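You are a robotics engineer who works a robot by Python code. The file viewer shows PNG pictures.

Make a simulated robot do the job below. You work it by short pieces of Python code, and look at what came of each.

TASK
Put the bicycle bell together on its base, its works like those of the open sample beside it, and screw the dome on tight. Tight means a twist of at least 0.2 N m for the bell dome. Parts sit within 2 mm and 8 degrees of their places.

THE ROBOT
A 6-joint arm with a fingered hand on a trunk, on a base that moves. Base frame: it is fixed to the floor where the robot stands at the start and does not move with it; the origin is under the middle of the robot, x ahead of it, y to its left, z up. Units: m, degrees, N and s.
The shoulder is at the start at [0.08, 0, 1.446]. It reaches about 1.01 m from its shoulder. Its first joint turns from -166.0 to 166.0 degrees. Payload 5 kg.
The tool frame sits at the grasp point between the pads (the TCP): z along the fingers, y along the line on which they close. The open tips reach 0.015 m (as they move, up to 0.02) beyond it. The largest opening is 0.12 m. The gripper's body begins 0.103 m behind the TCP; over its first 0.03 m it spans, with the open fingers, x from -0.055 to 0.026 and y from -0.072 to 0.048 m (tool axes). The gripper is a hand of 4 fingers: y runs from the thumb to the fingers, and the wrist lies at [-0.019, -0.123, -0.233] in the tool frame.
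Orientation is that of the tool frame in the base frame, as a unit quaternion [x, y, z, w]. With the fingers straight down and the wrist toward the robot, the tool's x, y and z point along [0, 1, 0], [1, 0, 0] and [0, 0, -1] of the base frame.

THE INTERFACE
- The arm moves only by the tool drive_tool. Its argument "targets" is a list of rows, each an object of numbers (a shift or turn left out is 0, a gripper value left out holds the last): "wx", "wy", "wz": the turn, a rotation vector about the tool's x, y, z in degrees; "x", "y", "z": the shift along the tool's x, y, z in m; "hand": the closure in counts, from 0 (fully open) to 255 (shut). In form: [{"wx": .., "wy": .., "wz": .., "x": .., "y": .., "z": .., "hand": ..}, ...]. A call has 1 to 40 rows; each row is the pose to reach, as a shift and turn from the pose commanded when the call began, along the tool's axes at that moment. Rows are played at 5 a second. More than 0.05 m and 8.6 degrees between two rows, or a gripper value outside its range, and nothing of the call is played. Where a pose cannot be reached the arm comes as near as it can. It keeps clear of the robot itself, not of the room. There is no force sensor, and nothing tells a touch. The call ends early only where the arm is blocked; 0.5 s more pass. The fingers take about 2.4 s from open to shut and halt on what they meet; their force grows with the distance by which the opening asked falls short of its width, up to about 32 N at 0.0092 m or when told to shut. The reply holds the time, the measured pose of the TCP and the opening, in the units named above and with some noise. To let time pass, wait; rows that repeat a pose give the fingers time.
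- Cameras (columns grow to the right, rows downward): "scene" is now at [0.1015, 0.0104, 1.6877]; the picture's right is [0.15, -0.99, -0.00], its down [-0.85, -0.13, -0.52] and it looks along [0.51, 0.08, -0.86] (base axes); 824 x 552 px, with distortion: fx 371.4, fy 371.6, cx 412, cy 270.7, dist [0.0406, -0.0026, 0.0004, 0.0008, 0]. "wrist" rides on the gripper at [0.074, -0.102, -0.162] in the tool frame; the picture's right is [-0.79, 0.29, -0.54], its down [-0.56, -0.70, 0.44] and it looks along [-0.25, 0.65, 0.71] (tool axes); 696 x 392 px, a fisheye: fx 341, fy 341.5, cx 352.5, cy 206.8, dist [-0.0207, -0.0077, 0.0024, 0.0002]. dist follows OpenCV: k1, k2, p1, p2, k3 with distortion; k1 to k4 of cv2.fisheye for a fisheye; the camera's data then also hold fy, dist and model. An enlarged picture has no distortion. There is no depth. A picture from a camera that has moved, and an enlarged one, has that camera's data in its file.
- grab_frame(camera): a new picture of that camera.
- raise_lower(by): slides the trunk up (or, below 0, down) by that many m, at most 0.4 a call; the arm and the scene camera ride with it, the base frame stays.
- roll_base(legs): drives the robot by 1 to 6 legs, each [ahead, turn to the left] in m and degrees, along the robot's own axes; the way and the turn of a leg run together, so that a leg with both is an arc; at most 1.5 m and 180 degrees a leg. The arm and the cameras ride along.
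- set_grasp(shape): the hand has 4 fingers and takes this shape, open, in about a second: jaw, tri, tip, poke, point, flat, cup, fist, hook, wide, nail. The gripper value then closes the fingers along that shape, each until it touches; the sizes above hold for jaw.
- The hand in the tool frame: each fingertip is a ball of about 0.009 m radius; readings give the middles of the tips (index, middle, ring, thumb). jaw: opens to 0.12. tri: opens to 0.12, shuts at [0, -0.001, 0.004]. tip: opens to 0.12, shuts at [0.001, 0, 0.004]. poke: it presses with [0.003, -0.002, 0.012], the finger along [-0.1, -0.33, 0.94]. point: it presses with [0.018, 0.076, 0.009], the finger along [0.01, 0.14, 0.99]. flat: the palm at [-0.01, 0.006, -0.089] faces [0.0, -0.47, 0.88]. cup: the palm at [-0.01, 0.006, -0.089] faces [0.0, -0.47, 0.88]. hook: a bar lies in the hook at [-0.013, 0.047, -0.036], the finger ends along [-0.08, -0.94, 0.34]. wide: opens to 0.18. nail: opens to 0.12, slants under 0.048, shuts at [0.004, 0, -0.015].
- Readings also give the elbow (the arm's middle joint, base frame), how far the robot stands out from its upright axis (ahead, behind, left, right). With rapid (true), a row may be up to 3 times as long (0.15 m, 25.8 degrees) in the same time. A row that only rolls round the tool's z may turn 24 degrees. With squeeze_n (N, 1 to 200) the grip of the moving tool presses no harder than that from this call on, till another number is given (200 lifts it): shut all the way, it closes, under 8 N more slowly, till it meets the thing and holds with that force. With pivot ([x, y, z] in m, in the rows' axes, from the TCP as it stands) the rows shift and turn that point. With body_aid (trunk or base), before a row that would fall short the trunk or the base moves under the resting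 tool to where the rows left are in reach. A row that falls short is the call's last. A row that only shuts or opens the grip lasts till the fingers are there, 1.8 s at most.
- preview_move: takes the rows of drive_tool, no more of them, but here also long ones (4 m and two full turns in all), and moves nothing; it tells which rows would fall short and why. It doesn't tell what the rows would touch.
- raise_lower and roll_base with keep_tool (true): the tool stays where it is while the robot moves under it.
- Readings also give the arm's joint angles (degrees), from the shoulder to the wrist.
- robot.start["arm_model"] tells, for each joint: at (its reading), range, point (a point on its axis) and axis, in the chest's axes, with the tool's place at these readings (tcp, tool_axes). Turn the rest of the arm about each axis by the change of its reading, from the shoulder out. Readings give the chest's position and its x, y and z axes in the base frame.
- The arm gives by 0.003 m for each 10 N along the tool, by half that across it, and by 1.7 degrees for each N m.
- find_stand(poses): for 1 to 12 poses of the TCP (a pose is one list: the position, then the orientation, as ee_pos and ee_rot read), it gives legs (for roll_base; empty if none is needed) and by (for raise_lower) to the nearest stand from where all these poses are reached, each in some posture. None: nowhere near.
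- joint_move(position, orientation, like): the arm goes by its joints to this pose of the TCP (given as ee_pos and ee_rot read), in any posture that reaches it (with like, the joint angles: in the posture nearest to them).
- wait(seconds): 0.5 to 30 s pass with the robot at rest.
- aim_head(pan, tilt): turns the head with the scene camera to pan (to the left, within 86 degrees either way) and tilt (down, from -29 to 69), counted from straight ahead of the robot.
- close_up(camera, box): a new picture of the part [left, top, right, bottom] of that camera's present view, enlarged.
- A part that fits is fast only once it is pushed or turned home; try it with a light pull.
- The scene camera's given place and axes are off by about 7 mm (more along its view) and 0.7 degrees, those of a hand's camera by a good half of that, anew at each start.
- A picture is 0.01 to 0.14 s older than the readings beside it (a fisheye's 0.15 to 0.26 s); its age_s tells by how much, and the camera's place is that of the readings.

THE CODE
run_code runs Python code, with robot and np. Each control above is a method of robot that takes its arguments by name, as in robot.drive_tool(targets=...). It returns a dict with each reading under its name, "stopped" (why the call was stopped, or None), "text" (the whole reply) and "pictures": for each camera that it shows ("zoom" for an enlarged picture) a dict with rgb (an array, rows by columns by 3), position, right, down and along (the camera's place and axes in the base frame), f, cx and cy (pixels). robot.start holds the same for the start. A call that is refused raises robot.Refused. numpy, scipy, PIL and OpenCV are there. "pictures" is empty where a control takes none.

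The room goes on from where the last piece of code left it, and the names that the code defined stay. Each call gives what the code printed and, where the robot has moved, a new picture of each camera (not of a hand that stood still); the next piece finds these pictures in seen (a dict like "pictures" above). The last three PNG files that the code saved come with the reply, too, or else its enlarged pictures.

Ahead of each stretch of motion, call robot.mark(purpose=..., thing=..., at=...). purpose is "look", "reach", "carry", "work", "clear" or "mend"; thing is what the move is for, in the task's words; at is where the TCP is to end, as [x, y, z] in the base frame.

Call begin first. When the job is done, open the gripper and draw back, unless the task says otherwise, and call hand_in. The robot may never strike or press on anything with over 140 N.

Request:
begin()

```text
The code runs in /workdir/runs/start0.
clock: 0.0
ee_pos: [0.5234, -0.2768, 1.0972]
ee_rot: [0.707, 0.707, 0.0, 0.0]
opening: 0.1198
shape: jaw
fingertips: [[0.0075, 0.0679, 0.0034], [-0.0144, 0.0694, 0.005], [-0.0358, 0.0687, 0.0002], [0.0002, -0.0688, 0.0016]]
joint angles: [42.6, 23.1, 0.0, 118.8, 25.8, -110.8, -26.5]
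elbow: [0.2257, -0.1318, 1.0865]
trunk travel left (down, up): [-0.725, 0.115]
robot x, y, heading: [-0.0, -0.0025, -0.0]
stands out: [0.616, 0.296, 0.338, 0.348]
chest position: [-0.0005, 0.0006, 1.4457]
chest axes: [[1.0, 0.0, -0.0001], [0.0, 1.0, 0.0001], [0.0001, -0.0001, 1.0]]
head pan, tilt: [8.4, 58.9]
at 0 s; pictures: scene, wrist
```

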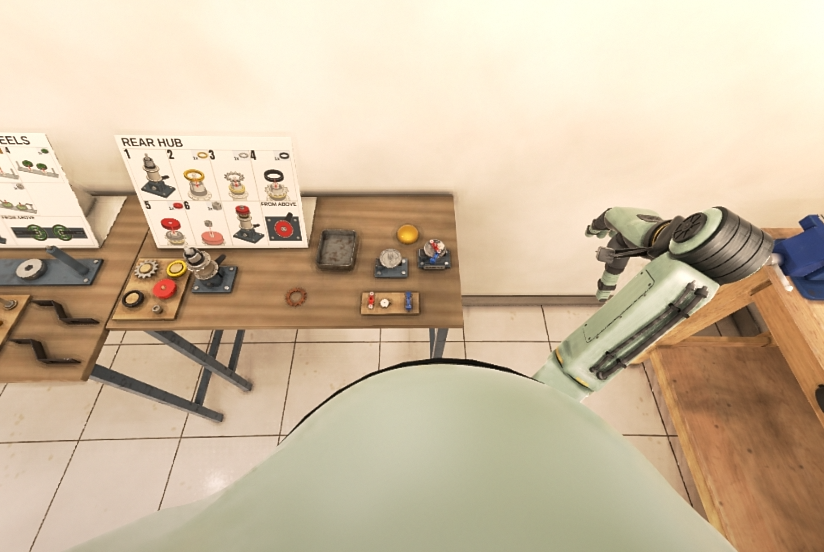

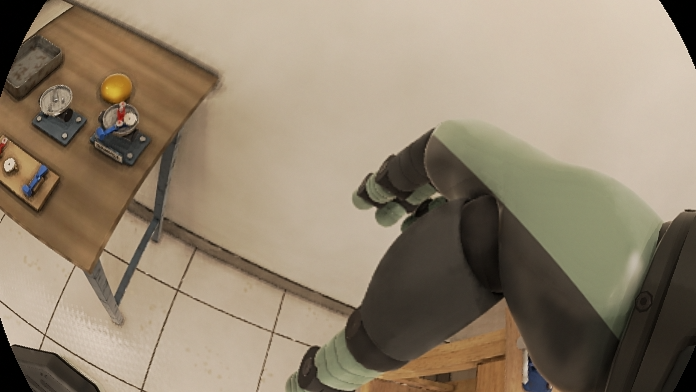

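```python
import json
print({k:v for k,v in robot.start.items() if k not in('pictures','text')})
from PIL import Image
def save(p,name): Image.fromarray(p['rgb']).save(name)
def cam(p): return {k:(np.round(v,4).tolist() if k!='model' and not isinstance(v,str) else v) for k,v in p.items() if k!='rgb'}
r=robot.close_up(camera='scene',box=[345,215,465,325]); Z0=r['pictures']['zoom']; print(cam(Z0), Z0['rgb'].shape); save(Z0,'z0.png')
r=robot.close_up(camera='scene',box=[370,220,460,280]); Z1=r['pictures']['zoom']; print(cam(Z1), Z1['rgb'].shape); save(Z1,'z1.png')
r=robot.close_up(camera='scene',box=[350,275,430,325]); Z2=r['pictures']['zoom']; print(cam(Z2), Z2['rgb'].shape); save(Z2,'z2.png')
```

```text
{'stopped': None, 'clock': 0.0, 'ee_pos': [0.5234, -0.2768, 1.0972], 'ee_rot': [0.707, 0.707, 0.0, 0.0], 'opening': 0.1198, 'shape': 'jaw', 'fingertips': [[0.0075, 0.0679, 0.0034], [-0.0144, 0.0694, 0.005], [-0.0358, 0.0687, 0.0002], [0.0002, -0.0688, 0.0016]], 'joint angles': [42.6, 23.1, 0.0, 118.8, 25.8, -110.8, -26.5], 'elbow': [0.2257, -0.1318, 1.0865], 'trunk travel left (down, up)': [-0.725, 0.115], 'robot x, y, heading': [-0.0, -0.0025, -0.0], 'stands out': [0.616, 0.296, 0.338, 0.348], 'chest position': [-0.0005, 0.0006, 1.4457], 'chest axes': [[1.0, 0.0, -0.0001], [0.0, 1.0, 0.0001], [0.0001, -0.0001, 1.0]], 'head pan, tilt': [8.4, 58.9], 'arm_model': {'at': [42.6, 23.14, 0.0, 118.8, 25.81, -110.83, -26.53], 'range': [[-164.0, 164.0], [-66.0, 124.0], [0.0, 0.0], [2.0, 147.0], [-164.0, 164.0], [-115.0, 115.0], [-172.0, 172.0]], 'point': [[0.0799, 0.0002, 0.1051], [0.0799, 0.0001, 0.0001], [0.1152, -0.0323, -0.1122], [0.2239, -0.1323, -0.3591], [0.2957, -0.1983, -0.2973], [0.4006, -0.2947, -0.1153], [0.4427, -0.2947, -0.1712]], 'axis': [[0.0001, -0.0001, -1.0], [-0.6768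, -0.7361, 0.0], [0.0, 0.0, 0.0], [-0.6768, -0.7361, 0.0], [0.4538, -0.4172, 0.7874], [-0.3569, -0.8947, -0.2684], [0.6017, -0.0005, -0.7987]], 'slides': [False, False, False, False, False, False, False], 'tcp': [0.5235, -0.2754, -0.3483], 'tool_axes': [[0.0002, 1.0, -0.0005], [1.0, -0.0002, -0.0001], [-0.0001, -0.0005, -1.0]]}}
{'position': [0.1015, 0.0104, 1.6877], 'right': [0.1468, -0.9892, -0.0001], 'down': [-0.847, -0.1257, -0.5166], 'along': [0.511, 0.076, -0.8562], 'f': 1857.7, 'cx': 446.9, 'cy': 278.2, 'age_s': 0.077} (549, 824, 3)
{'position': [0.1015, 0.0104, 1.6877], 'right': [0.1468, -0.9892, -0.0001], 'down': [-0.847, -0.1257, -0.5166], 'along': [0.511, 0.076, -0.8562], 'f': 3401.9, 'cx': 384.5, 'cy': 464.0, 'age_s': 0.077} (549, 824, 3)
{'position': [0.1015, 0.0104, 1.6877], 'right': [0.1468, -0.9892, -0.0001], 'down': [-0.847, -0.1257, -0.5166], 'along': [0.511, 0.076, -0.8562], 'f': 3827.9, 'cx': 638.3, 'cy': -26.8, 'age_s': 0.077} (549, 824, 3)
at 0 s; pictures: z0.png, z1.png, z2.png
```

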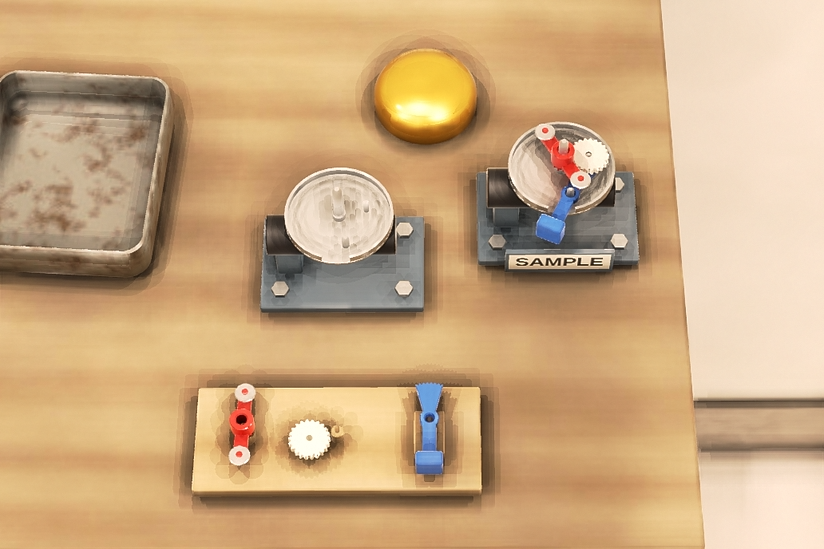

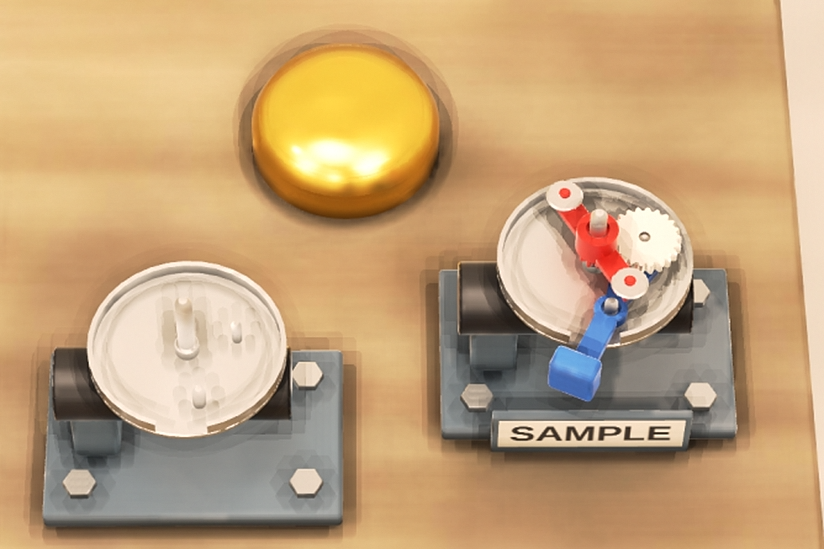

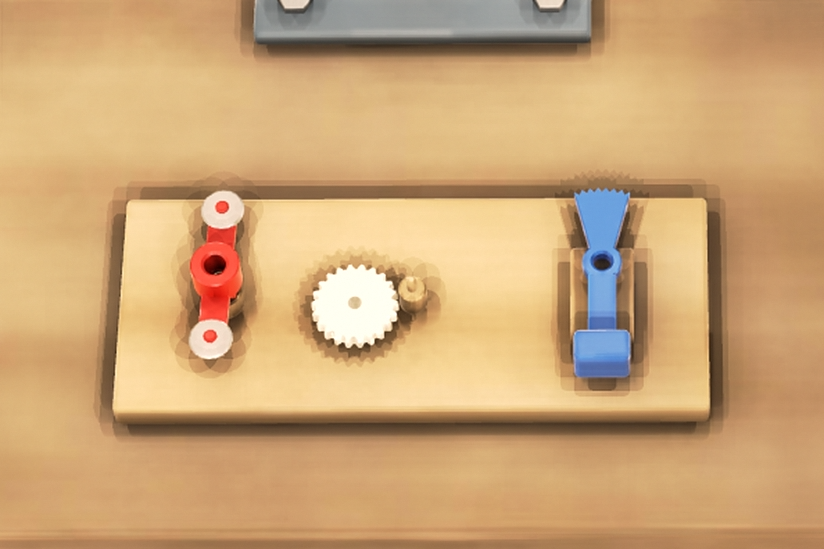

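```python
r=robot.close_up(camera='scene',box=[414,233,456,273]); Z3=r['pictures']['zoom']; print(cam(Z3), Z3['rgb'].shape); save(Z3,'z0.png')
r=robot.close_up(camera='scene',box=[372,243,412,281]); Z4=r['pictures']['zoom']; print(cam(Z4), Z4['rgb'].shape); save(Z4,'z1.png')
r=robot.close_up(camera='scene',box=[362,287,400,314]); Z5=r['pictures']['zoom']; print(cam(Z5), Z5['rgb'].shape); save(Z5,'z2.png')
```

```text
{'position': [0.1015, 0.0104, 1.6877], 'right': [0.1468, -0.9892, -0.0001], 'down': [-0.847, -0.1257, -0.5166], 'along': [0.511, 0.076, -0.8562], 'f': 5114.2, 'cx': 95.6, 'cy': 518.1, 'age_s': 0.077} (549, 824, 3)
{'position': [0.1015, 0.0104, 1.6877], 'right': [0.1468, -0.9892, -0.0001], 'down': [-0.847, -0.1257, -0.5166], 'along': [0.511, 0.076, -0.8562], 'f': 5375.4, 'cx': 701.2, 'cy': 400.8, 'age_s': 0.077} (549, 824, 3)
{'position': [0.1015, 0.0104, 1.6877], 'right': [0.1468, -0.9892, -0.0001], 'down': [-0.847, -0.1257, -0.5166], 'along': [0.511, 0.076, -0.8562], 'f': 5875.5, 'cx': 902.5, 'cy': -196.8, 'age_s': 0.077} (549, 824, 3)
at 0 s; pictures: z0.png, z1.png, z2.png
```

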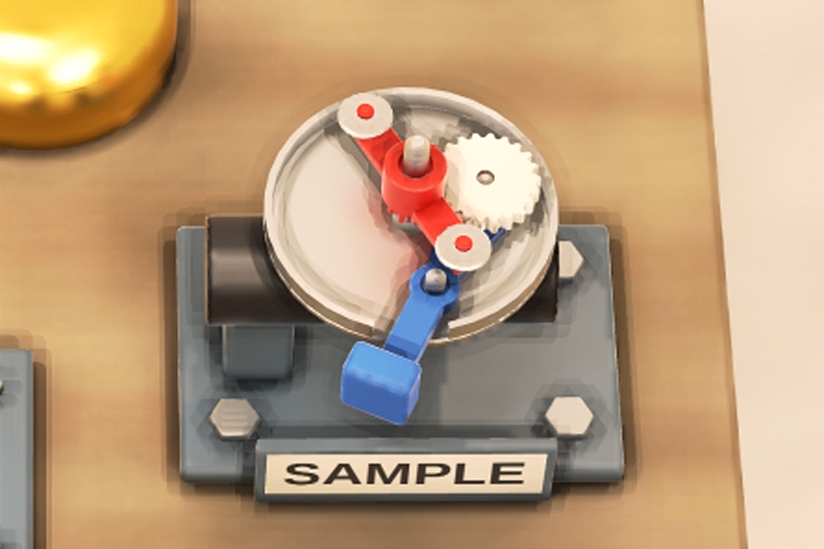

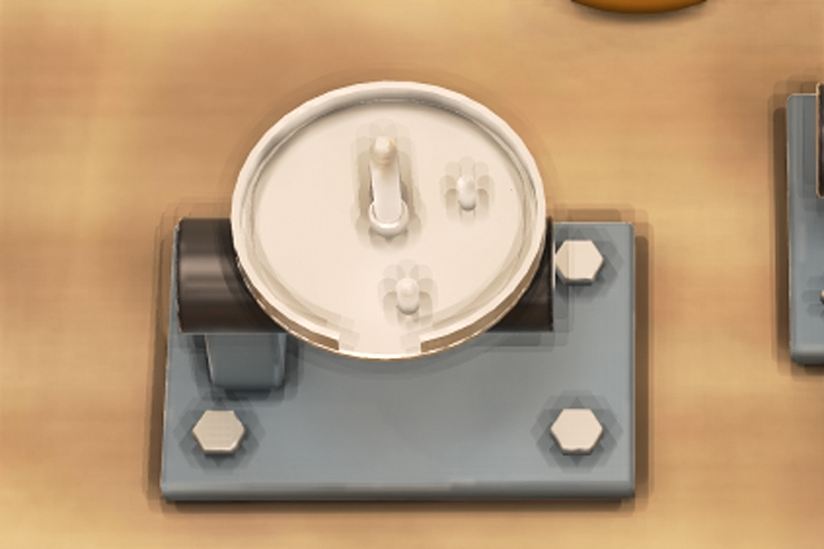

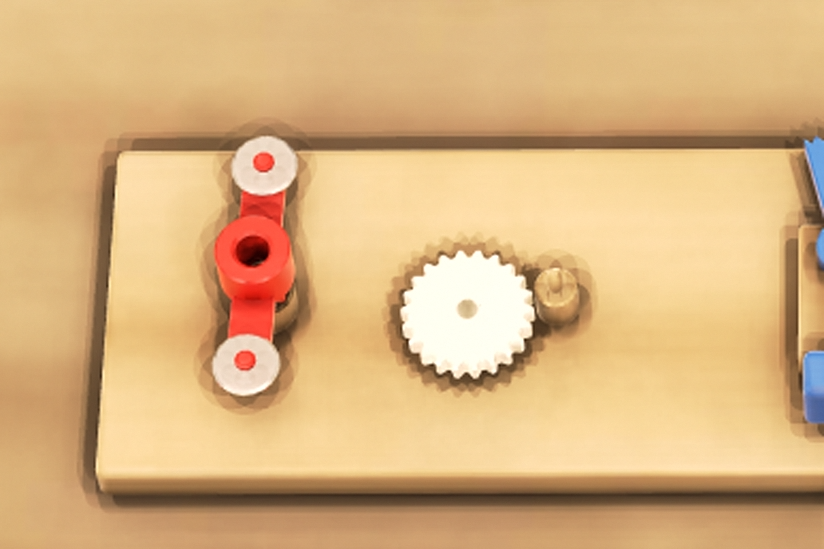

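```python
print(cam(robot.start['pictures']['wrist']))
print(cam(robot.start['pictures']['scene']))
r=robot.close_up(camera='wrist',box=[80,65,165,170]); W0=r['pictures']['zoom']; print(cam(W0), W0['rgb'].shape); save(W0,'z0.png')
r=robot.close_up(camera='wrist',box=[20,75,100,155]); W1=r['pictures']['zoom']; print(cam(W1), W1['rgb'].shape); save(W1,'z1.png')
r=robot.close_up(camera='wrist',box=[0,130,70,215]); W2=r['pictures']['zoom']; print(cam(W2), W2['rgb'].shape); save(W2,'z2.png')
```

```text
{'position': [0.4219, -0.2017, 1.2586], 'right': [0.2888, -0.7884, 0.5431], 'down': [-0.7003, -0.5609, -0.4417], 'along': [0.6528, -0.2528, -0.7141], 'f': 341.0, 'cx': 352.5, 'cy': 206.8, 'fy': 341.5, 'dist': [-0.0207, -0.0077, 0.0024, 0.0002], 'model': 'fisheye', 'age_s': 0.214}
{'position': [0.1015, 0.0104, 1.6877], 'right': [0.1468, -0.9892, -0.0001], 'down': [-0.847, -0.1257, -0.5166], 'along': [0.511, 0.076, -0.8562], 'f': 371.4, 'cx': 412.0, 'cy': 270.7, 'fy': 371.6, 'dist': [0.0406, -0.0026, 0.0004, 0.0008, 0.0], 'model': 'radial', 'age_s': 0.077}
{'position': [0.4219, -0.2017, 1.2586], 'right': [0.2888, -0.7884, 0.5431], 'down': [-0.7003, -0.5609, -0.4417], 'along': [0.6528, -0.2528, -0.7141], 'f': 1278.0, 'cx': 1490.1, 'cy': 812.9, 'age_s': 0.214} (696, 696, 3)
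{'position': [0.4219, -0.2017, 1.2586], 'right': [0.2888, -0.7884, 0.5431], 'down': [-0.7003, -0.5609, -0.4417], 'along': [0.6528, -0.2528, -0.7141], 'f': 866.9, 'cx': 1514.2, 'cy': 731.5, 'age_s': 0.214} (696, 696, 3)
{'position': [0.4219, -0.2017, 1.2586], 'right': [0.2888, -0.7884, 0.5431], 'down': [-0.7003, -0.5609, -0.4417], 'along': [0.6528, -0.2528, -0.7141], 'f': 918.0, 'cx': 1727.3, 'cy': 516.4, 'age_s': 0.214} (696, 696, 3)
at 0 s; pictures: z0.png, z1.png, z2.png
```

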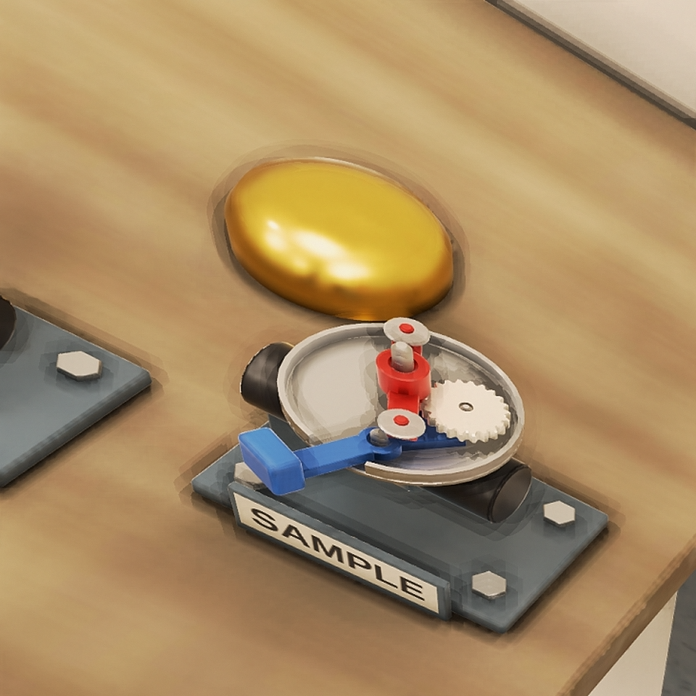

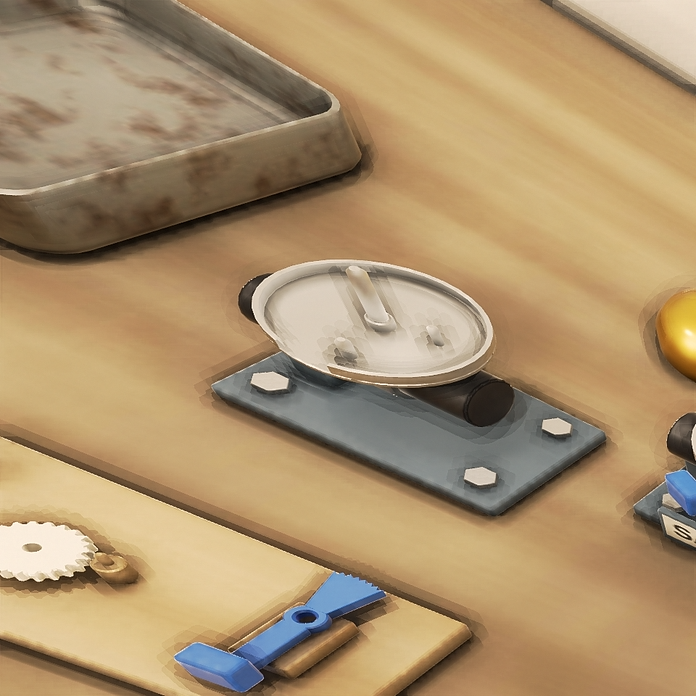

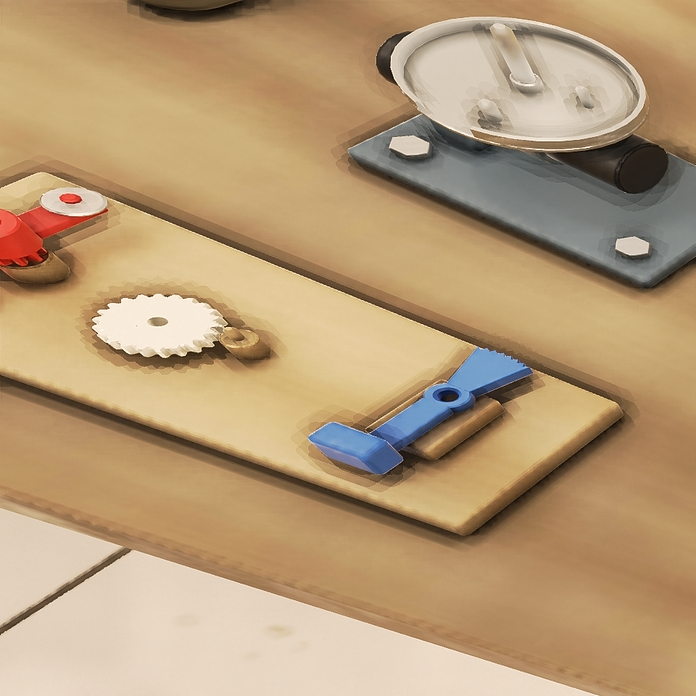

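```python
def ray(p,uv):
    d=np.array(p['right'])*(uv[0]-p['cx'])/p['f']+np.array(p['down'])*(uv[1]-p['cy'])/p['f']+np.array(p['along'])
    return np.array(p['position'],float), d/np.linalg.norm(d)
def tri(*obs):
    A=np.zeros((3,3));b=np.zeros(3);R=[]
    for p,uv in obs:
        o,d=ray(p,uv);M=np.eye(3)-np.outer(d,d);A+=M;b+=M@o;R.append((o,M))
    X=np.linalg.solve(A,b)
    return X,[float(np.linalg.norm(M@(X-o))) for o,M in R]
def onz(p,uv,z):
    o,d=ray(p,uv);return o+d*(z-o[2])/d[2]
def proj(p,X):
    v=np.array(X)-np.array(p['position']);z=v@np.array(p['along'])
    return np.array([p['cx']+p['f']*(v@np.array(p['right']))/z,p['cy']+p['f']*(v@np.array(p['down']))/z])
np.set_printoptions(precision=4,suppress=True,linewidth=150)
pts={'post top':((Z4,(384,147)),(W1,(355,272))),
'post base':((Z4,(388,218)),(W1,(379,320))),
'gpin':((Z4,(466,182)),(W1,(432,329))),
'lpin':((Z4,(407,283)),(W1,(342,343))),
'b1':((Z4,(219,430)),(W1,(269,381))),
'b2':((Z4,(577,429)),(W1,(480,476))),
'b3':((Z4,(579,259)),(W1,(556,426))),
'gear':((Z5,(467,309)),(W2,(158,321))),
'lever hole':((Z2,(601,261)),(W2,(448,395))),
'striker w':((Z5,(263,162)),(W2,(70,198))),
'board c1':((Z2,(708,199)),(W2,(622,403))),
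'board c2':((Z2,(709,412)),(W2,(462,526))),
'board c3':((Z2,(128,201)),(W2,(42,173))),
's gear':((Z3,(486,177)),(W0,(466,407))),
's w1':((Z3,(365,111)),(W0,(406,328))),
's w2':((Z3,(463,243)),(W0,(401,420))),
's post':((Z3,(417,143)),(W0,(400,347))),
's lpin':((Z3,(435,276)),(W0,(377,434))),
's b':((Z3,(569,415)),(W0,(488,583))),
's b2':((Z3,(564,258)),(W0,(559,512))),
}
for k,v in pts.items():
    X,e=tri(*v);print(k,X,np.round(e,4))
```

```text
post top [0.6259 0.1463 0.8785] [0.0027 0.0027]
post base [0.6259 0.1467 0.8555] [0.0024 0.0024]
gpin [0.6323 0.133  0.8601] [0.0028 0.0028]
lpin [0.6089 0.1398 0.8598] [0.0031 0.0031]
b1 [0.6022 0.1771 0.8103] [0.0027 0.0027]
b2 [0.6117 0.1098 0.8113] [0.0028 0.0028]
b3 [0.6496 0.1156 0.8106] [0.0031 0.0031]
gear [0.5107 0.1429 0.8209] [0.0019 0.0019]
lever hole [0.5296 0.083  0.8237] [0.0023 0.0023]
striker w [0.528  0.1797 0.8295] [0.002 0.002]
board c1 [0.5568 0.0595 0.8128] [0.0021 0.0021]
board c2 [0.4984 0.0511 0.8123] [0.0015 0.0015]
board c3 [0.5357 0.2079 0.8096] [0.0023 0.0023]
s gear [0.6792 0.019  0.8615] [0.0034 0.0034]
s w1 [0.6877 0.0442 0.867 ] [0.0033 0.0033]
s w2 [0.6588 0.0215 0.8681] [0.0031 0.0031]
s post [0.673  0.0329 0.879 ] [0.0033 0.0033]
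s lpin [0.6553 0.0261 0.8605] [0.0034 0.0034]
s b [ 0.6583 -0.0038  0.8121] [0.0035 0.0035]
s b2 [0.6959 0.0012 0.8119] [0.0037 0.0037]
at 0 s; pictures: none, as the robot has not moved
```

```python
r=robot.close_up(camera='wrist',box=[18,160,54,200]); W3=r['pictures']['zoom']; print(cam(W3), W3['rgb'].shape); save(W3,'z0.png')
r=robot.close_up(camera='wrist',box=[0,135,32,180]); W4=r['pictures']['zoom']; print(cam(W4), W4['rgb'].shape); save(W4,'z1.png')
r=robot.close_up(camera='wrist',box=[94,98,142,144]); W5=r['pictures']['zoom']; print(cam(W5), W5['rgb'].shape); save(W5,'z2.png')
```

```text
{'position': [0.4219, -0.2017, 1.2586], 'right': [0.2888, -0.7884, 0.5431], 'down': [-0.7003, -0.5609, -0.4417], 'along': [0.6528, -0.2528, -0.7141], 'f': 1928.0, 'cx': 3093.1, 'cy': 591.2, 'age_s': 0.214} (696, 696, 3)
{'position': [0.4219, -0.2017, 1.2586], 'right': [0.2888, -0.7884, 0.5431], 'down': [-0.7003, -0.5609, -0.4417], 'along': [0.6528, -0.2528, -0.7141], 'f': 1621.0, 'cx': 3034.4, 'cy': 754.2, 'age_s': 0.214} (696, 696, 3)
{'position': [0.4219, -0.2017, 1.2586], 'right': [0.2888, -0.7884, 0.5431], 'down': [-0.7003, -0.5609, -0.4417], 'along': [0.6528, -0.2528, -0.7141], 'f': 2382.0, 'cx': 2433.8, 'cy': 1117.8, 'age_s': 0.214} (696, 696, 3)
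at 0 s; pictures: z0.png, z1.png, z2.png
```

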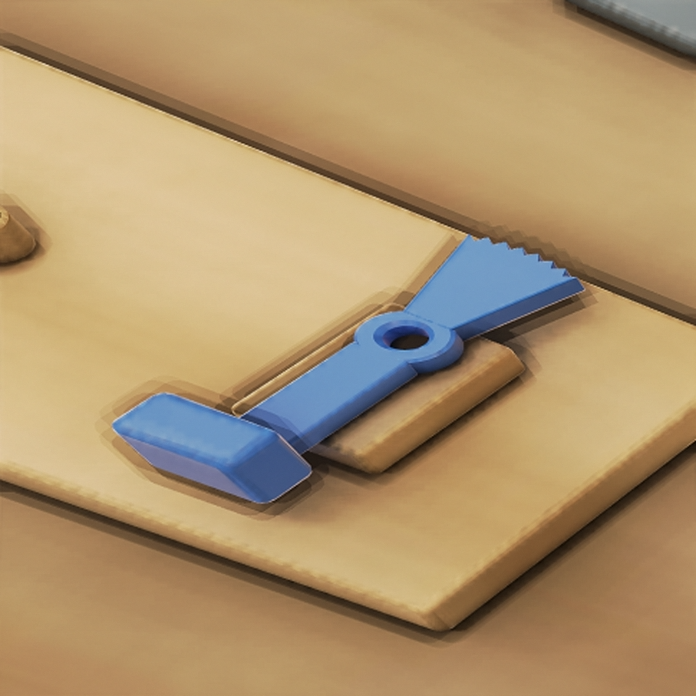

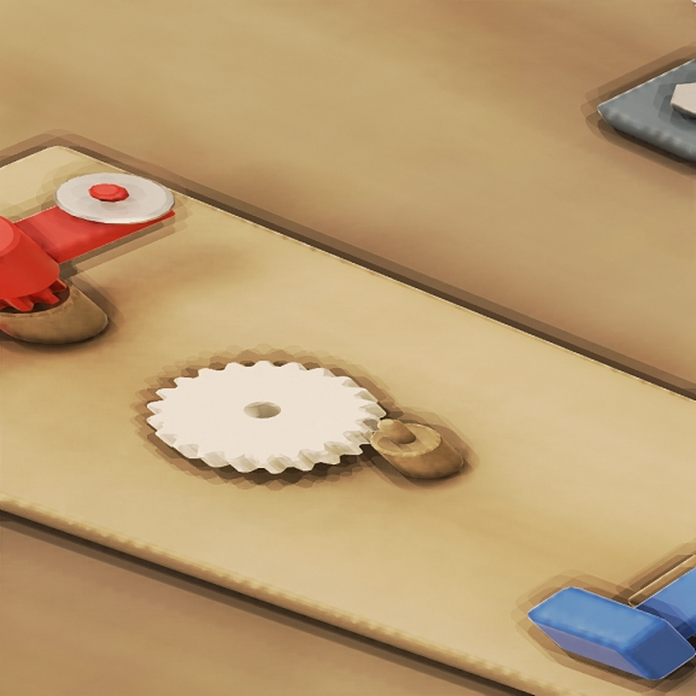

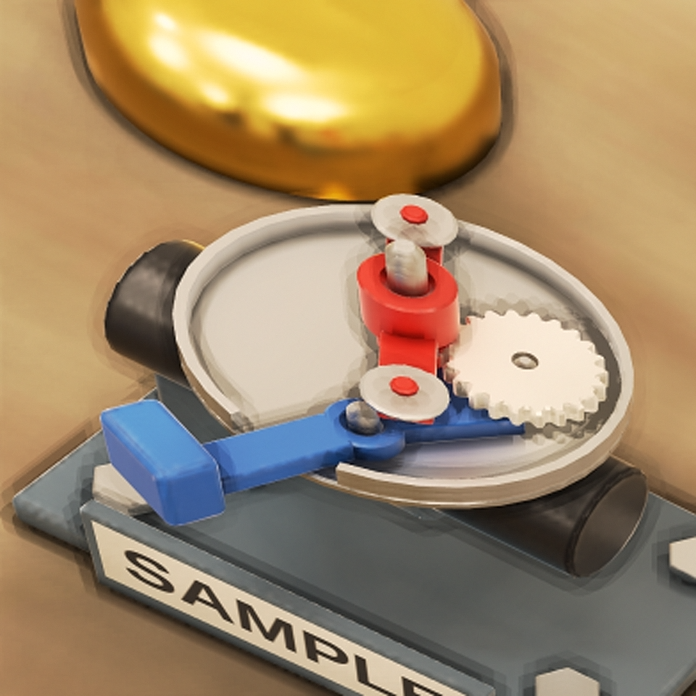

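```python
from scipy.spatial.transform import Rotation as Rot
from scipy.optimize import least_squares
AM=robot.start['arm_model']
q0=np.array(AM['at']);PT=np.array(AM['point']);AX=np.array(AM['axis']);RG=np.array(AM['range'])
TA=np.array(AM['tool_axes']).T
def fk(q):
    R=np.eye(3);t=np.zeros(3);pts=[]
    for i in range(7):
        pts.append(R@PT[i]+t)
        if i==2: continue
        Ri=Rot.from_rotvec(AX[i]/np.linalg.norm(AX[i])*np.radians(q[i]-q0[i])).as_matrix()
        t=t+R@(PT[i]-Ri@PT[i]);R=R@Ri
    return R@np.array(AM['tcp'])+t,R@TA,np.array(pts)
def Rdown(psi):
    a=np.radians(psi);return np.array([[-np.sin(a),np.cos(a),0],[np.cos(a),np.sin(a),0],[0,0,-1]]).T
idx=[0,1,3,4,5,6]
def ik(p,R,qs,chest=np.array([0,0,1.4457])):
    def f(x):
        q=np.zeros(7);q[idx]=x;P,Rr,_=fk(q)
        return np.r_[(P+chest-p),0.2*Rot.from_matrix(Rr@R.T).as_rotvec()]
    s=least_squares(f,np.array(qs)[idx]);q=np.zeros(7);q[idx]=s.x
    return q,np.linalg.norm(s.fun)
for name,p in [('lever',[0.505,0.08,0.825]),('base',[0.626,0.146,0.87]),('dome',[0.72,0.10,0.81])]:
    print(name)
    for sg in (1,-1):
        q=q0.copy()
        q,e=ik(np.array(p),Rdown(0),q)
        for psi in range(0,sg*200,sg*10):
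            q,e=ik(np.array(p),Rdown(psi),q)
            if psi%30==0: print(psi,np.round(q),round(e,4),'OK' if np.all((q>=RG[:,0]-1e-6)&(q<=RG[:,1]+1e-6)) and e<1e-3 else 'X')
```

```text
lever
0 [-11. -10.   0. 110.  -8. -64.  12.] 0.0 OK
30 [ -0.  -7.   0. 107.  19. -68. -32.] 0.0 OK
60 [  5.   0.   0.  99.  33. -84. -64.] 0.0 OK
90 [   6.    9.    0.   88.   37. -100.  -90.] 0.0 OK
120 [   2.   18.    0.   77.   34. -112. -114.] 0.0 OK
150 [  -4.   24.    0.   67.   23. -121. -140.] 0.0 X
180 [ -10.   27.    0.   63.    8. -126. -167.] 0.0 X
0 [-11. -10.   0. 110.  -8. -64.  12.] 0.0 OK
-30 [-22.  -7.   0. 107. -29. -77.  53.] 0.0 OK
-60 [-27.   1.   0.  98. -37. -96.  82.] 0.0 OK
-90 [ -27.   10.    0.   87.  -35. -112.  107.] 0.0 OK
-120 [ -23.   19.    0.   75.  -26. -122.  134.] 0.0 X
-150 [ -17.   25.    0.   66.  -10. -127.  164.] 0.0 X
-180 [ -10.   27.    0.   63.    8. -126.  193.] 0.0 X
base
0 [-17.   9.   0.  96. -11. -70.  17.] 0.0 OK
30 [ -9.  11.   0.  94.  14. -70. -22.] 0.0 OK
60 [ -3.  18.   0.  84.  31. -81. -56.] 0.0 OK
90 [ -2.  28.   0.  69.  37. -94. -84.] 0.0 OK
120 [  -4.   39.    0.   48.   34. -103. -112.] 0.0 OK
150 [  -9.   57.    0.   12.   22.  -99. -144.] 0.0009 OK
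180 [ -14.   58.    0.   12.    9. -104. -167.] 0.0112 X
0 [-17.   9.   0.  96. -11. -70.  17.] 0.0 OK
-30 [-24.  13.   0.  91. -29. -81.  52.] 0.0 OK
-60 [-27.  22.   0.  79. -37. -97.  82.] 0.0 OK
-90 [ -27.   32.    0.   61.  -34. -109.  110.] 0.0 OK
-120 [ -24.   45.    0.   38.  -23. -113.  141.] 0.0 OK
-150 [ -19.   58.    0.   12.   -7. -105.  169.] 0.0067 X
-180 [ -14.   58.    0.   12.    9. -104.  193.] 0.0112 X
dome
0 [ -9.  21.   0.  69.  -7. -54.  11.] 0.0 OK
30 [ -2.  25.   0.  64.  20. -56. -34.] 0.0 OK
60 [  2.  35.   0.  46.  35. -66. -72.] 0.0 OK
90 [   2.   53.    0.   12.   40.  -68. -108.] 0.0141 X
120 [  -1.   54.    0.   12.   31.  -77. -129.] 0.0448 X
150 [  -4.   56.    0.   12.   20.  -84. -150.] 0.0656 X
180 [  -9.   56.    0.   12.    5.  -88. -173.] 0.073 X
0 [ -9.  21.   0.  69.  -7. -54.  11.] 0.0 OK
-30 [-15.  25.   0.  64. -29. -64.  53.] 0.0 OK
-60 [-19.  35.   0.  46. -37. -76.  87.] 0.0 OK
-90 [-19.  53.   0.  12. -35. -78. 121.] 0.0138 X
-120 [-17.  54.   0.  12. -24. -85. 142.] 0.0446 X
-150 [-13.  56.   0.  12. -10. -89. 164.] 0.0655 X
-180 [ -9.  56.   0.  12.   5. -88. 187.] 0.073 X
at 0 s; pictures: none, as the robot has not moved
```

```python
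import time
CMD={'p':np.array(robot.start['ee_pos']),'R':Rdown(0),'h':0}
LOG=[]
def pose(r): return np.array(r['ee_pos']),Rot.from_quat(r['ee_rot']).as_matrix()
def yaw(R): return np.degrees(np.arctan2(R[1,1],R[0,1]))
def show(r):
    p,R=pose(r)
    print('t',r['clock'],'stop',r['stopped'],'pos',p,'yaw %.2f'%yaw(R),'err mm',np.round((p-CMD['p'])*1000,1),'rot err',np.round(np.degrees(Rot.from_matrix(R@CMD['R'].T).as_rotvec()),2),'open',r['opening'],'chest',r['chest position'])
    print('  tips',r['fingertips'],'q',r['joint angles'])
def rows_for(path):
    rows=[]
    for p,R,h in path:
        s=CMD['R'].T@(np.array(p)-CMD['p']);w=np.degrees(Rot.from_matrix(CMD['R'].T@R).as_rotvec())
        d=dict(x=float(s[0]),y=float(s[1]),z=float(s[2]),wx=float(w[0]),wy=float(w[1]),wz=float(w[2]))
        if h is not None: d['hand']=float(h)
        rows.append(d)
    return rows
def play(path,**kw):
    global last
    r=robot.drive_tool(targets=rows_for(path),**kw)
    CMD['p']=np.array(path[-1][0],float);CMD['R']=path[-1][1]
    if path[-1][2] is not None: CMD['h']=path[-1][2]
    last=r;LOG.append(r);show(r)
    return r
def seg(p1,R1=None,h1=None,n=None,p0=None,R0=None,h0=None,v=0.035,w=7.5,ease=True):
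    p0=CMD['p'] if p0 is None else np.array(p0,float);R0=CMD['R'] if R0 is None else R0;h0=CMD['h'] if h0 is None else h0
    R1=R0 if R1 is None else R1;p1=np.array(p1,float)
    rv=Rot.from_matrix(R0.T@R1).as_rotvec()
    k=1.25 if ease else 1
    if n is None: n=int(max(1,np.ceil(k*np.linalg.norm(p1-p0)/v),np.ceil(k*np.degrees(np.linalg.norm(rv))/w)))
    out=[]
    for i in range(1,n+1):
        t=i/n
        if ease: t=0.5*t+0.5*(3*t*t-2*t**3)
        out.append((p0+(p1-p0)*t,R0@Rot.from_rotvec(rv*t).as_matrix(),None if h1 is None else h0+(h1-h0)*t))
    return out
robot.mark(purpose='reach',thing='lever',at=[0.505,0.080,0.825])
r=robot.set_grasp(shape='tip');show(r)
r=play(seg([0.52,-0.03,0.99],Rdown(55),130))
```

```text
t 0.9 stop None pos [ 0.5233 -0.2768  1.0973] yaw 0.00 err mm [-0.1  0.   0.1] rot err [0. 0. 0.] open 0.1162 chest [-0.0006, 0.0006, 1.4457]
  tips [[0.0, 0.0641, 0.0054], [-0.0116, -0.0051, -0.0499], [-0.0326, -0.0079, -0.0631], [-0.0005, -0.0703, 0.0021]] q [42.6, 23.1, 0.0, 118.8, 25.8, -110.8, -26.5]
t 3.4 stop None pos [ 0.5211 -0.0284  0.9899] yaw 55.20 err mm [ 1.1  1.6 -0.1] rot err [0.07 0.22 0.2 ] open 0.0581 chest [-0.0003, 0.0008, 1.4457]
  tips [[0.0003, 0.0359, 0.005], [-0.0128, -0.0048, -0.0552], [-0.0325, -0.0085, -0.0663], [-0.0001, -0.04, 0.0036]] q [20.0, 10.8, 0.0, 115.4, 38.4, -110.4, -56.2]
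at 3 s; pictures: scene, wrist
```

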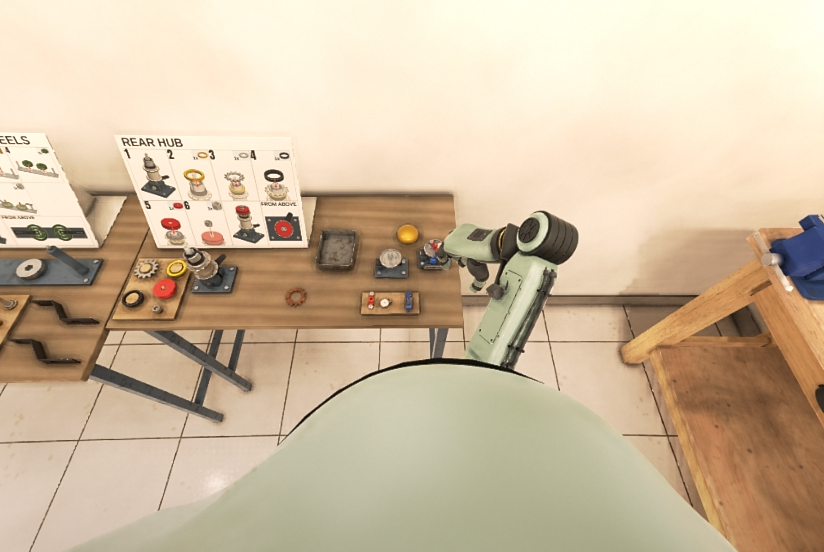

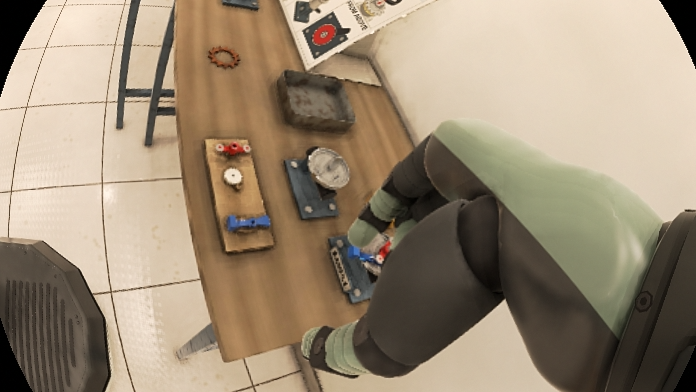

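```python
def zoom(c,box,name=None):
    r=robot.close_up(camera=c,box=[int(round(b)) for b in box]);p=r['pictures']['zoom'];p['ee']=pose(r) if 'ee_pos' in r else pose(last);p['cam']=c
    if name: save(p,name)
    return p
A0=zoom('wrist',[278,140,358,220],'z0.png')
A1=zoom('wrist',[215,195,280,260],'z1.png')
A2=zoom('wrist',[200,130,265,195],'z2.png')
for a in (A0,A1,A2): print(a['f'],a['cx'],a['cy'],a['position'],a['ee'][0])
print(robot.close_up(camera='wrist',box=[200,130,265,195]).keys())
```

```text
2596.4 618.7 559.0 [ 0.4011 -0.07    1.1514] [ 0.5211 -0.0284  0.9899]
2596.4 1190.0 178.5 [ 0.4011 -0.07    1.1514] [ 0.5211 -0.0284  0.9899]
2596.4 1327.5 715.0 [ 0.4011 -0.07    1.1514] [ 0.5211 -0.0284  0.9899]
dict_keys(['stopped', 'text', '7.61 times; it has an f, cx and cy of its own', 'pictures'])
at 3 s; pictures: z0.png, z1.png, z2.png
```

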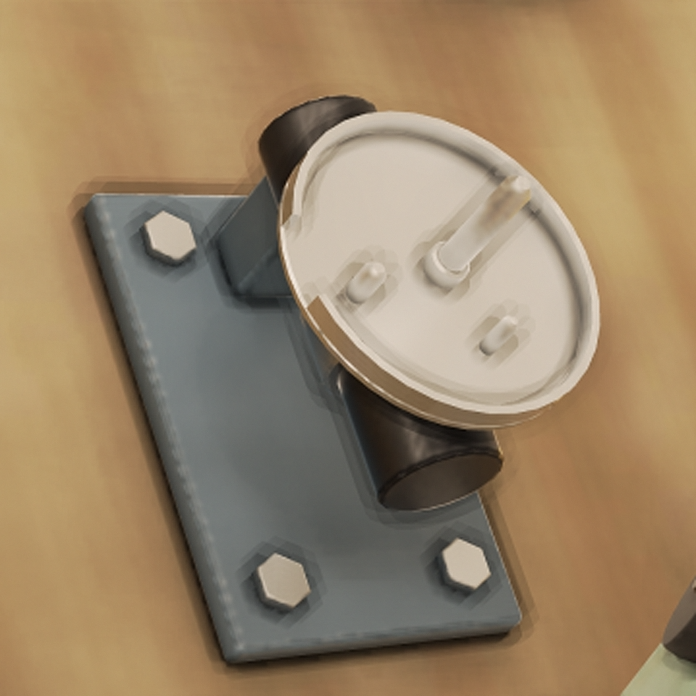

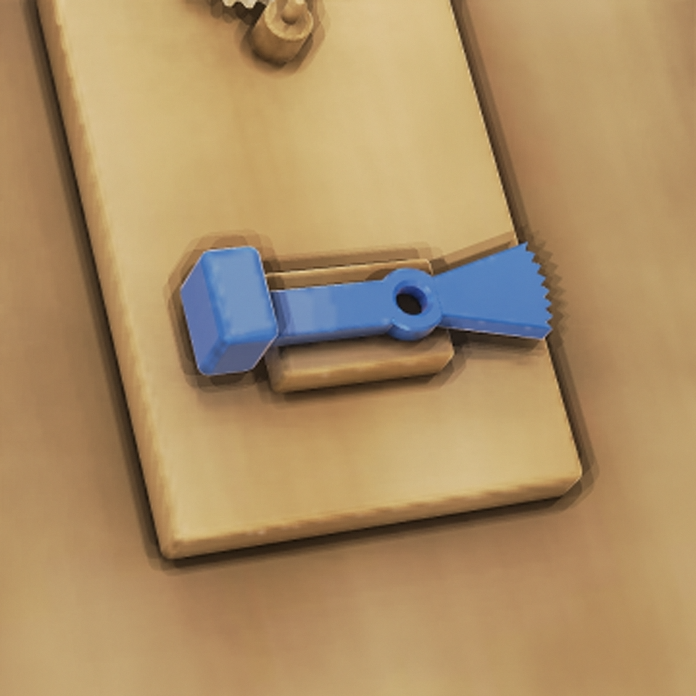

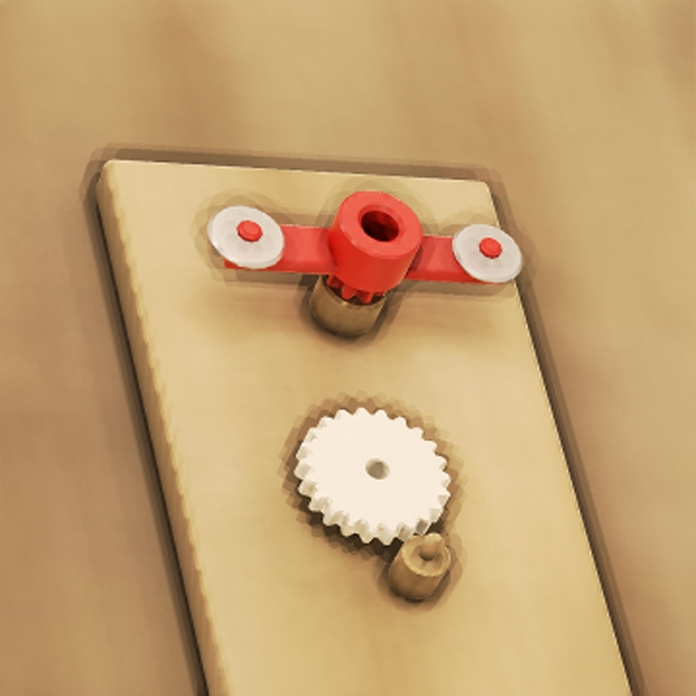

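```python
for p in (Z0,Z1,Z2,Z3,Z4,Z5): p['cam']='scene';p['view']='s0'
for p in (W0,W1,W2,W3,W4,W5): p['cam']='wrist';p['view']='w0'
for p in (A0,A1,A2): p['view']='w1'
OBS=[]
def ob(p,**k):
    for n,uv in k.items(): OBS.append((n,p,uv))
ob(Z4,post=(384,147),gpin=(466,182),lpin=(407,283),b1=(219,430),b2=(577,429),b3=(579,259))
ob(W1,post=(355,272),gpin=(432,329),lpin=(342,343),b1=(269,381),b2=(480,476),b3=(556,426))
ob(A0,post=(516,186),gpin=(509,323),lpin=(374,269),b1=(170,236),b2=(283,580),b3=(465,564))
ob(Z2,lhole=(601,261),pad=(602,345))
ob(Z5,gear=(467,309),wfar=(263,162),wnear=(245,360),hub=(252,249))
ob(W3,lhole=(404,336),pad=(195,422))
ob(W4,gear=(262,410),wfar=(108,191))
ob(A1,lhole=(413,298),pad=(238,293))
ob(A2,gear=(377,469),wnear=(250,230),wfar=(490,247),hub=(379,223))
ob(Z3,sgear=(486,177),sw1=(365,111),sw2=(463,243),spost=(417,143),slpin=(435,276),sb2=(569,415),sb3=(564,258),spad=(383,369))
ob(W0,sb2=(488,583),sb3=(559,512))
ob(W5,sgear=(525,360),sw1=(414,214),sw2=(404,385),spost=(402,248),slpin=(357,409),spad=(152,431))
CAL={'wrist':np.zeros(6),'scene':np.zeros(6)}
VW={}
def camRt(p,c=None,dv=None):
    c=CAL[p['cam']] if c is None else c
    R=np.array([p['right'],p['down'],p['along']],float).T
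    U,_,Vt=np.linalg.svd(R);R=U@Vt
    t=np.array(p['position'],float)+R@c[:3];R=R@Rot.from_rotvec(c[3:]).as_matrix()
    if dv is not None: t=t+dv[:3];R=Rot.from_rotvec(dv[3:]).as_matrix()@R
    return R,t
def fixed(p):
    R,t=camRt(p,dv=VW.get(p.get('view')));q=dict(p);q.update(position=t,right=R[:,0],down=R[:,1],along=R[:,2]);return q
PTS={}
EXTRA=[]
def bundle(verbose=True,sp=0.0003,sr=0.0006):
    names=sorted({o[0] for o in OBS if len({x[1]['view'] for x in OBS if x[0]==o[0]})>1})
    views=sorted({o[1]['view'] for o in OBS})
    X0=[tri(*[(p,uv) for n,p,uv in OBS if n==k])[0] for k in names]
    nv=len(views)
    def unpack(x):
        return {'wrist':x[:6],'scene':x[6:12]},dict(zip(views,x[12:12+6*nv].reshape(-1,6))),dict(zip(names,x[12+6*nv:].reshape(-1,3)))
    def f(x,det=False):
        c,v,P=unpack(x);res=[];cache={};D=[]
        for n,p,uv in OBS:
            if n not in P: continue
            if id(p) not in cache: cache[id(p)]=camRt(p,c[p['cam']],v[p['view']])
            R,t=cache[id(p)];w=R.T@(P[n]-t)
            e=(np.array([p['cx'],p['cy']])+p['f']*w[:2]/w[2]-uv)
            sig=np.hypot(1.2,0.00012*p['f']/w[2])
            res+=list(e/sig);D.append((n,p['view'],np.round(e*w[2]/p['f']*1000,2)))
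        if det: return D
        res+=list(c['wrist'][:3]/0.003)+list(c['wrist'][3:]/0.005)+list(c['scene'][:3]/0.006)+list(c['scene'][3:]/0.009)
        for k in views: res+=list(v[k][:3]/sp)+list(v[k][3:]/sr)
        for g in EXTRA: res+=list(g(P))
        return np.array(res)
    s=least_squares(f,np.r_[np.zeros(12+6*nv),np.ravel(X0)],loss='soft_l1',x_scale=0.001)
    c,v,P=unpack(s.x);CAL.update(c);VW.update(v);PTS.update(P)
    cov=np.linalg.inv(s.jac.T@s.jac);sd=np.sqrt(np.diag(cov))
    print('cost',s.cost,'wrist',c['wrist'][:3]*1000,np.degrees(c['wrist'][3:]),'sd',sd[:3]*1000,'\nscene',c['scene'][:3]*1000,np.degrees(c['scene'][3:]))
    if verbose:
        for k,d in zip(names,sd[12+6*nv:].reshape(-1,3)): print(k,P[k],'sd',np.round(d*1000,1))
    print('worst',sorted(f(s.x,True),key=lambda d:-np.abs(d[2]).max())[:6])
bundle()
```

```text
cost 14.113799233798208 wrist [3.219  3.902  0.0193] [ 0.5331 -0.0307  0.0556] sd [2.4895 2.0811 2.7746] 
scene [ 0.6381 -3.6347  2.6769] [-0.4846 -0.0438  0.0724]
b1 [0.6009 0.1772 0.8082] sd [3.4 3.8 5.2]
b2 [0.6113 0.1101 0.8077] sd [3.4 3.3 5.3]
b3 [0.6488 0.1158 0.8077] sd [3.7 3.4 5.3]
gear [0.5097 0.1434 0.8171] sd [2.6 3.4 5.2]
gpin [0.6311 0.1328 0.8586] sd [3.6 3.4 4.8]
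hub [0.5085 0.1777 0.8315] sd [2.7 3.6 5. ]
lhole [0.5291 0.0835 0.8192] sd [2.7 2.9 5.2]
lpin [0.6077 0.1398 0.8583] sd [3.4 3.4 4.8]
pad [0.5024 0.0792 0.828 ] sd [2.4 2.8 5.1]
post [0.6243 0.146  0.8773] sd [3.6 3.5 4.7]
sb2 [ 0.6596 -0.0035  0.8062] sd [3.7 2.6 5.4]
sb3 [0.6966 0.0014 0.8074] sd [4.1 2.8 5.5]
sgear [0.6792 0.0189 0.8584] sd [3.9 2.8 5. ]
slpin [0.655  0.0262 0.8574] sd [3.7 2.8 5. ]
spad [0.6284 0.0336 0.8649] sd [3.4 2.7 4.9]
spost [0.6726 0.0327 0.8765] sd [3.8 2.8 4.8]
sw1 [0.6872 0.044  0.8645] sd [4.  3.  4.9]
sw2 [0.6589 0.0216 0.8645] sd [3.7 2.7 4.9]
wfar [0.5268 0.1801 0.8269] sd [2.9 3.7 5.1]
wnear [0.491  0.1756 0.8273] sd [2.6 3.6 5. ]
worst [('pad', 'w0', array([0.01, 0.86])), ('lpin', 'w0', array([-0.07, -0.8 ])), ('spad', 's0', array([-0.01, -0.47])), ('lpin', 's0', array([-0.07,  0.33])), ('b3', 'w0', array([-0.04,  0.26])), ('lhole', 'w0', array([ 0.12, -0.24]))]
at 3 s; pictures: none, as the robot has not moved
```

```python
r=play(seg([0.5024,0.0792,0.875],Rdown(99),185))
```

```text
t 5.5 stop None pos [0.503  0.0804 0.8742] yaw 98.83 err mm [ 0.6  1.2 -0.8] rot err [-0.11 -0.01 -0.17] open 0.0318 chest [-0.0006, 0.0007, 1.4457]
  tips [[0.0027, 0.0203, 0.0036], [-0.0124, -0.0035, -0.0572], [-0.0329, -0.0086, -0.068], [0.0007, -0.0196, 0.0023]] q [4.7, 12.2, 0.0, 93.1, 38.6, -110.2, -91.4]
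at 6 s; pictures: scene, wrist
```

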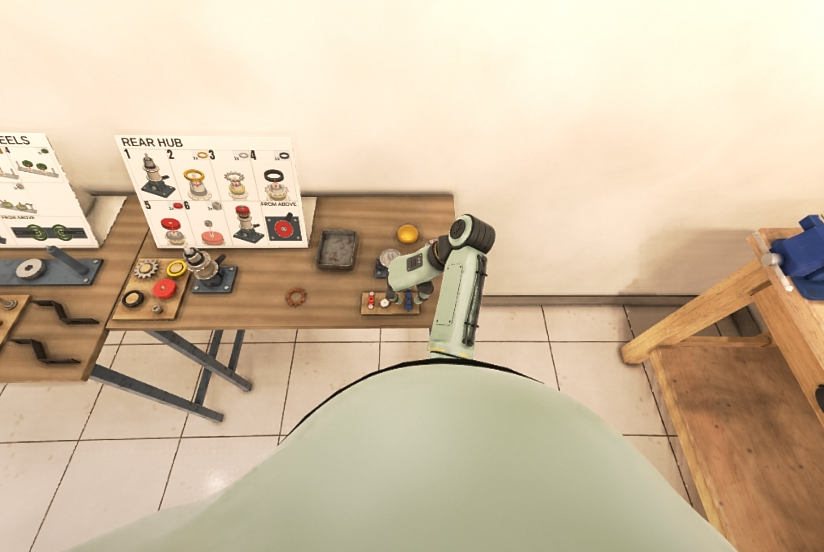

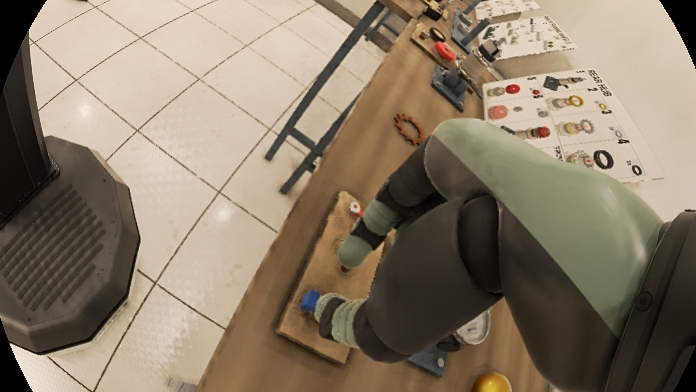

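```python
B0=zoom('wrist',[270,230,390,350],'z0.png');B0['view']='w2'
B1=zoom('scene',[375,265,440,320],'z1.png');B1['view']='s0'
B2=zoom('wrist',[315,180,385,250],'z2.png');B2['view']='w2'
for p in (B0,B1,B2):
    q=fixed(p);print({k:np.round(proj(q,PTS[k])) for k in('pad','lhole','wnear','gear')})
    P,R=pose(last);print([np.round(proj(q,P+R@np.array(t))) for t in last['fingertips']])
```

```text
{'pad': array([251., 350.]), 'lhole': array([385., 463.]), 'wnear': array([ 482., -144.]), 'gear': array([453.,  82.])}
[array([463.,  97.]), array([880., 145.]), array([1132.,  272.]), array([375., 394.])]
{'pad': array([422., 417.]), 'lhole': array([422., 336.]), 'wnear': array([ 42., 408.]), 'gear': array([182., 376.])}
[array([333., 350.]), array([428., 175.]), array([449.,  76.]), array([496., 339.])]
{'pad': array([ 37., 971.]), 'lhole': array([ 231., 1137.]), 'wnear': array([373., 253.]), 'gear': array([330., 582.])}
[array([345., 603.]), array([952., 673.]), array([1319.,  858.]), array([ 216., 1035.])]
at 6 s; pictures: z0.png, z1.png, z2.png
```

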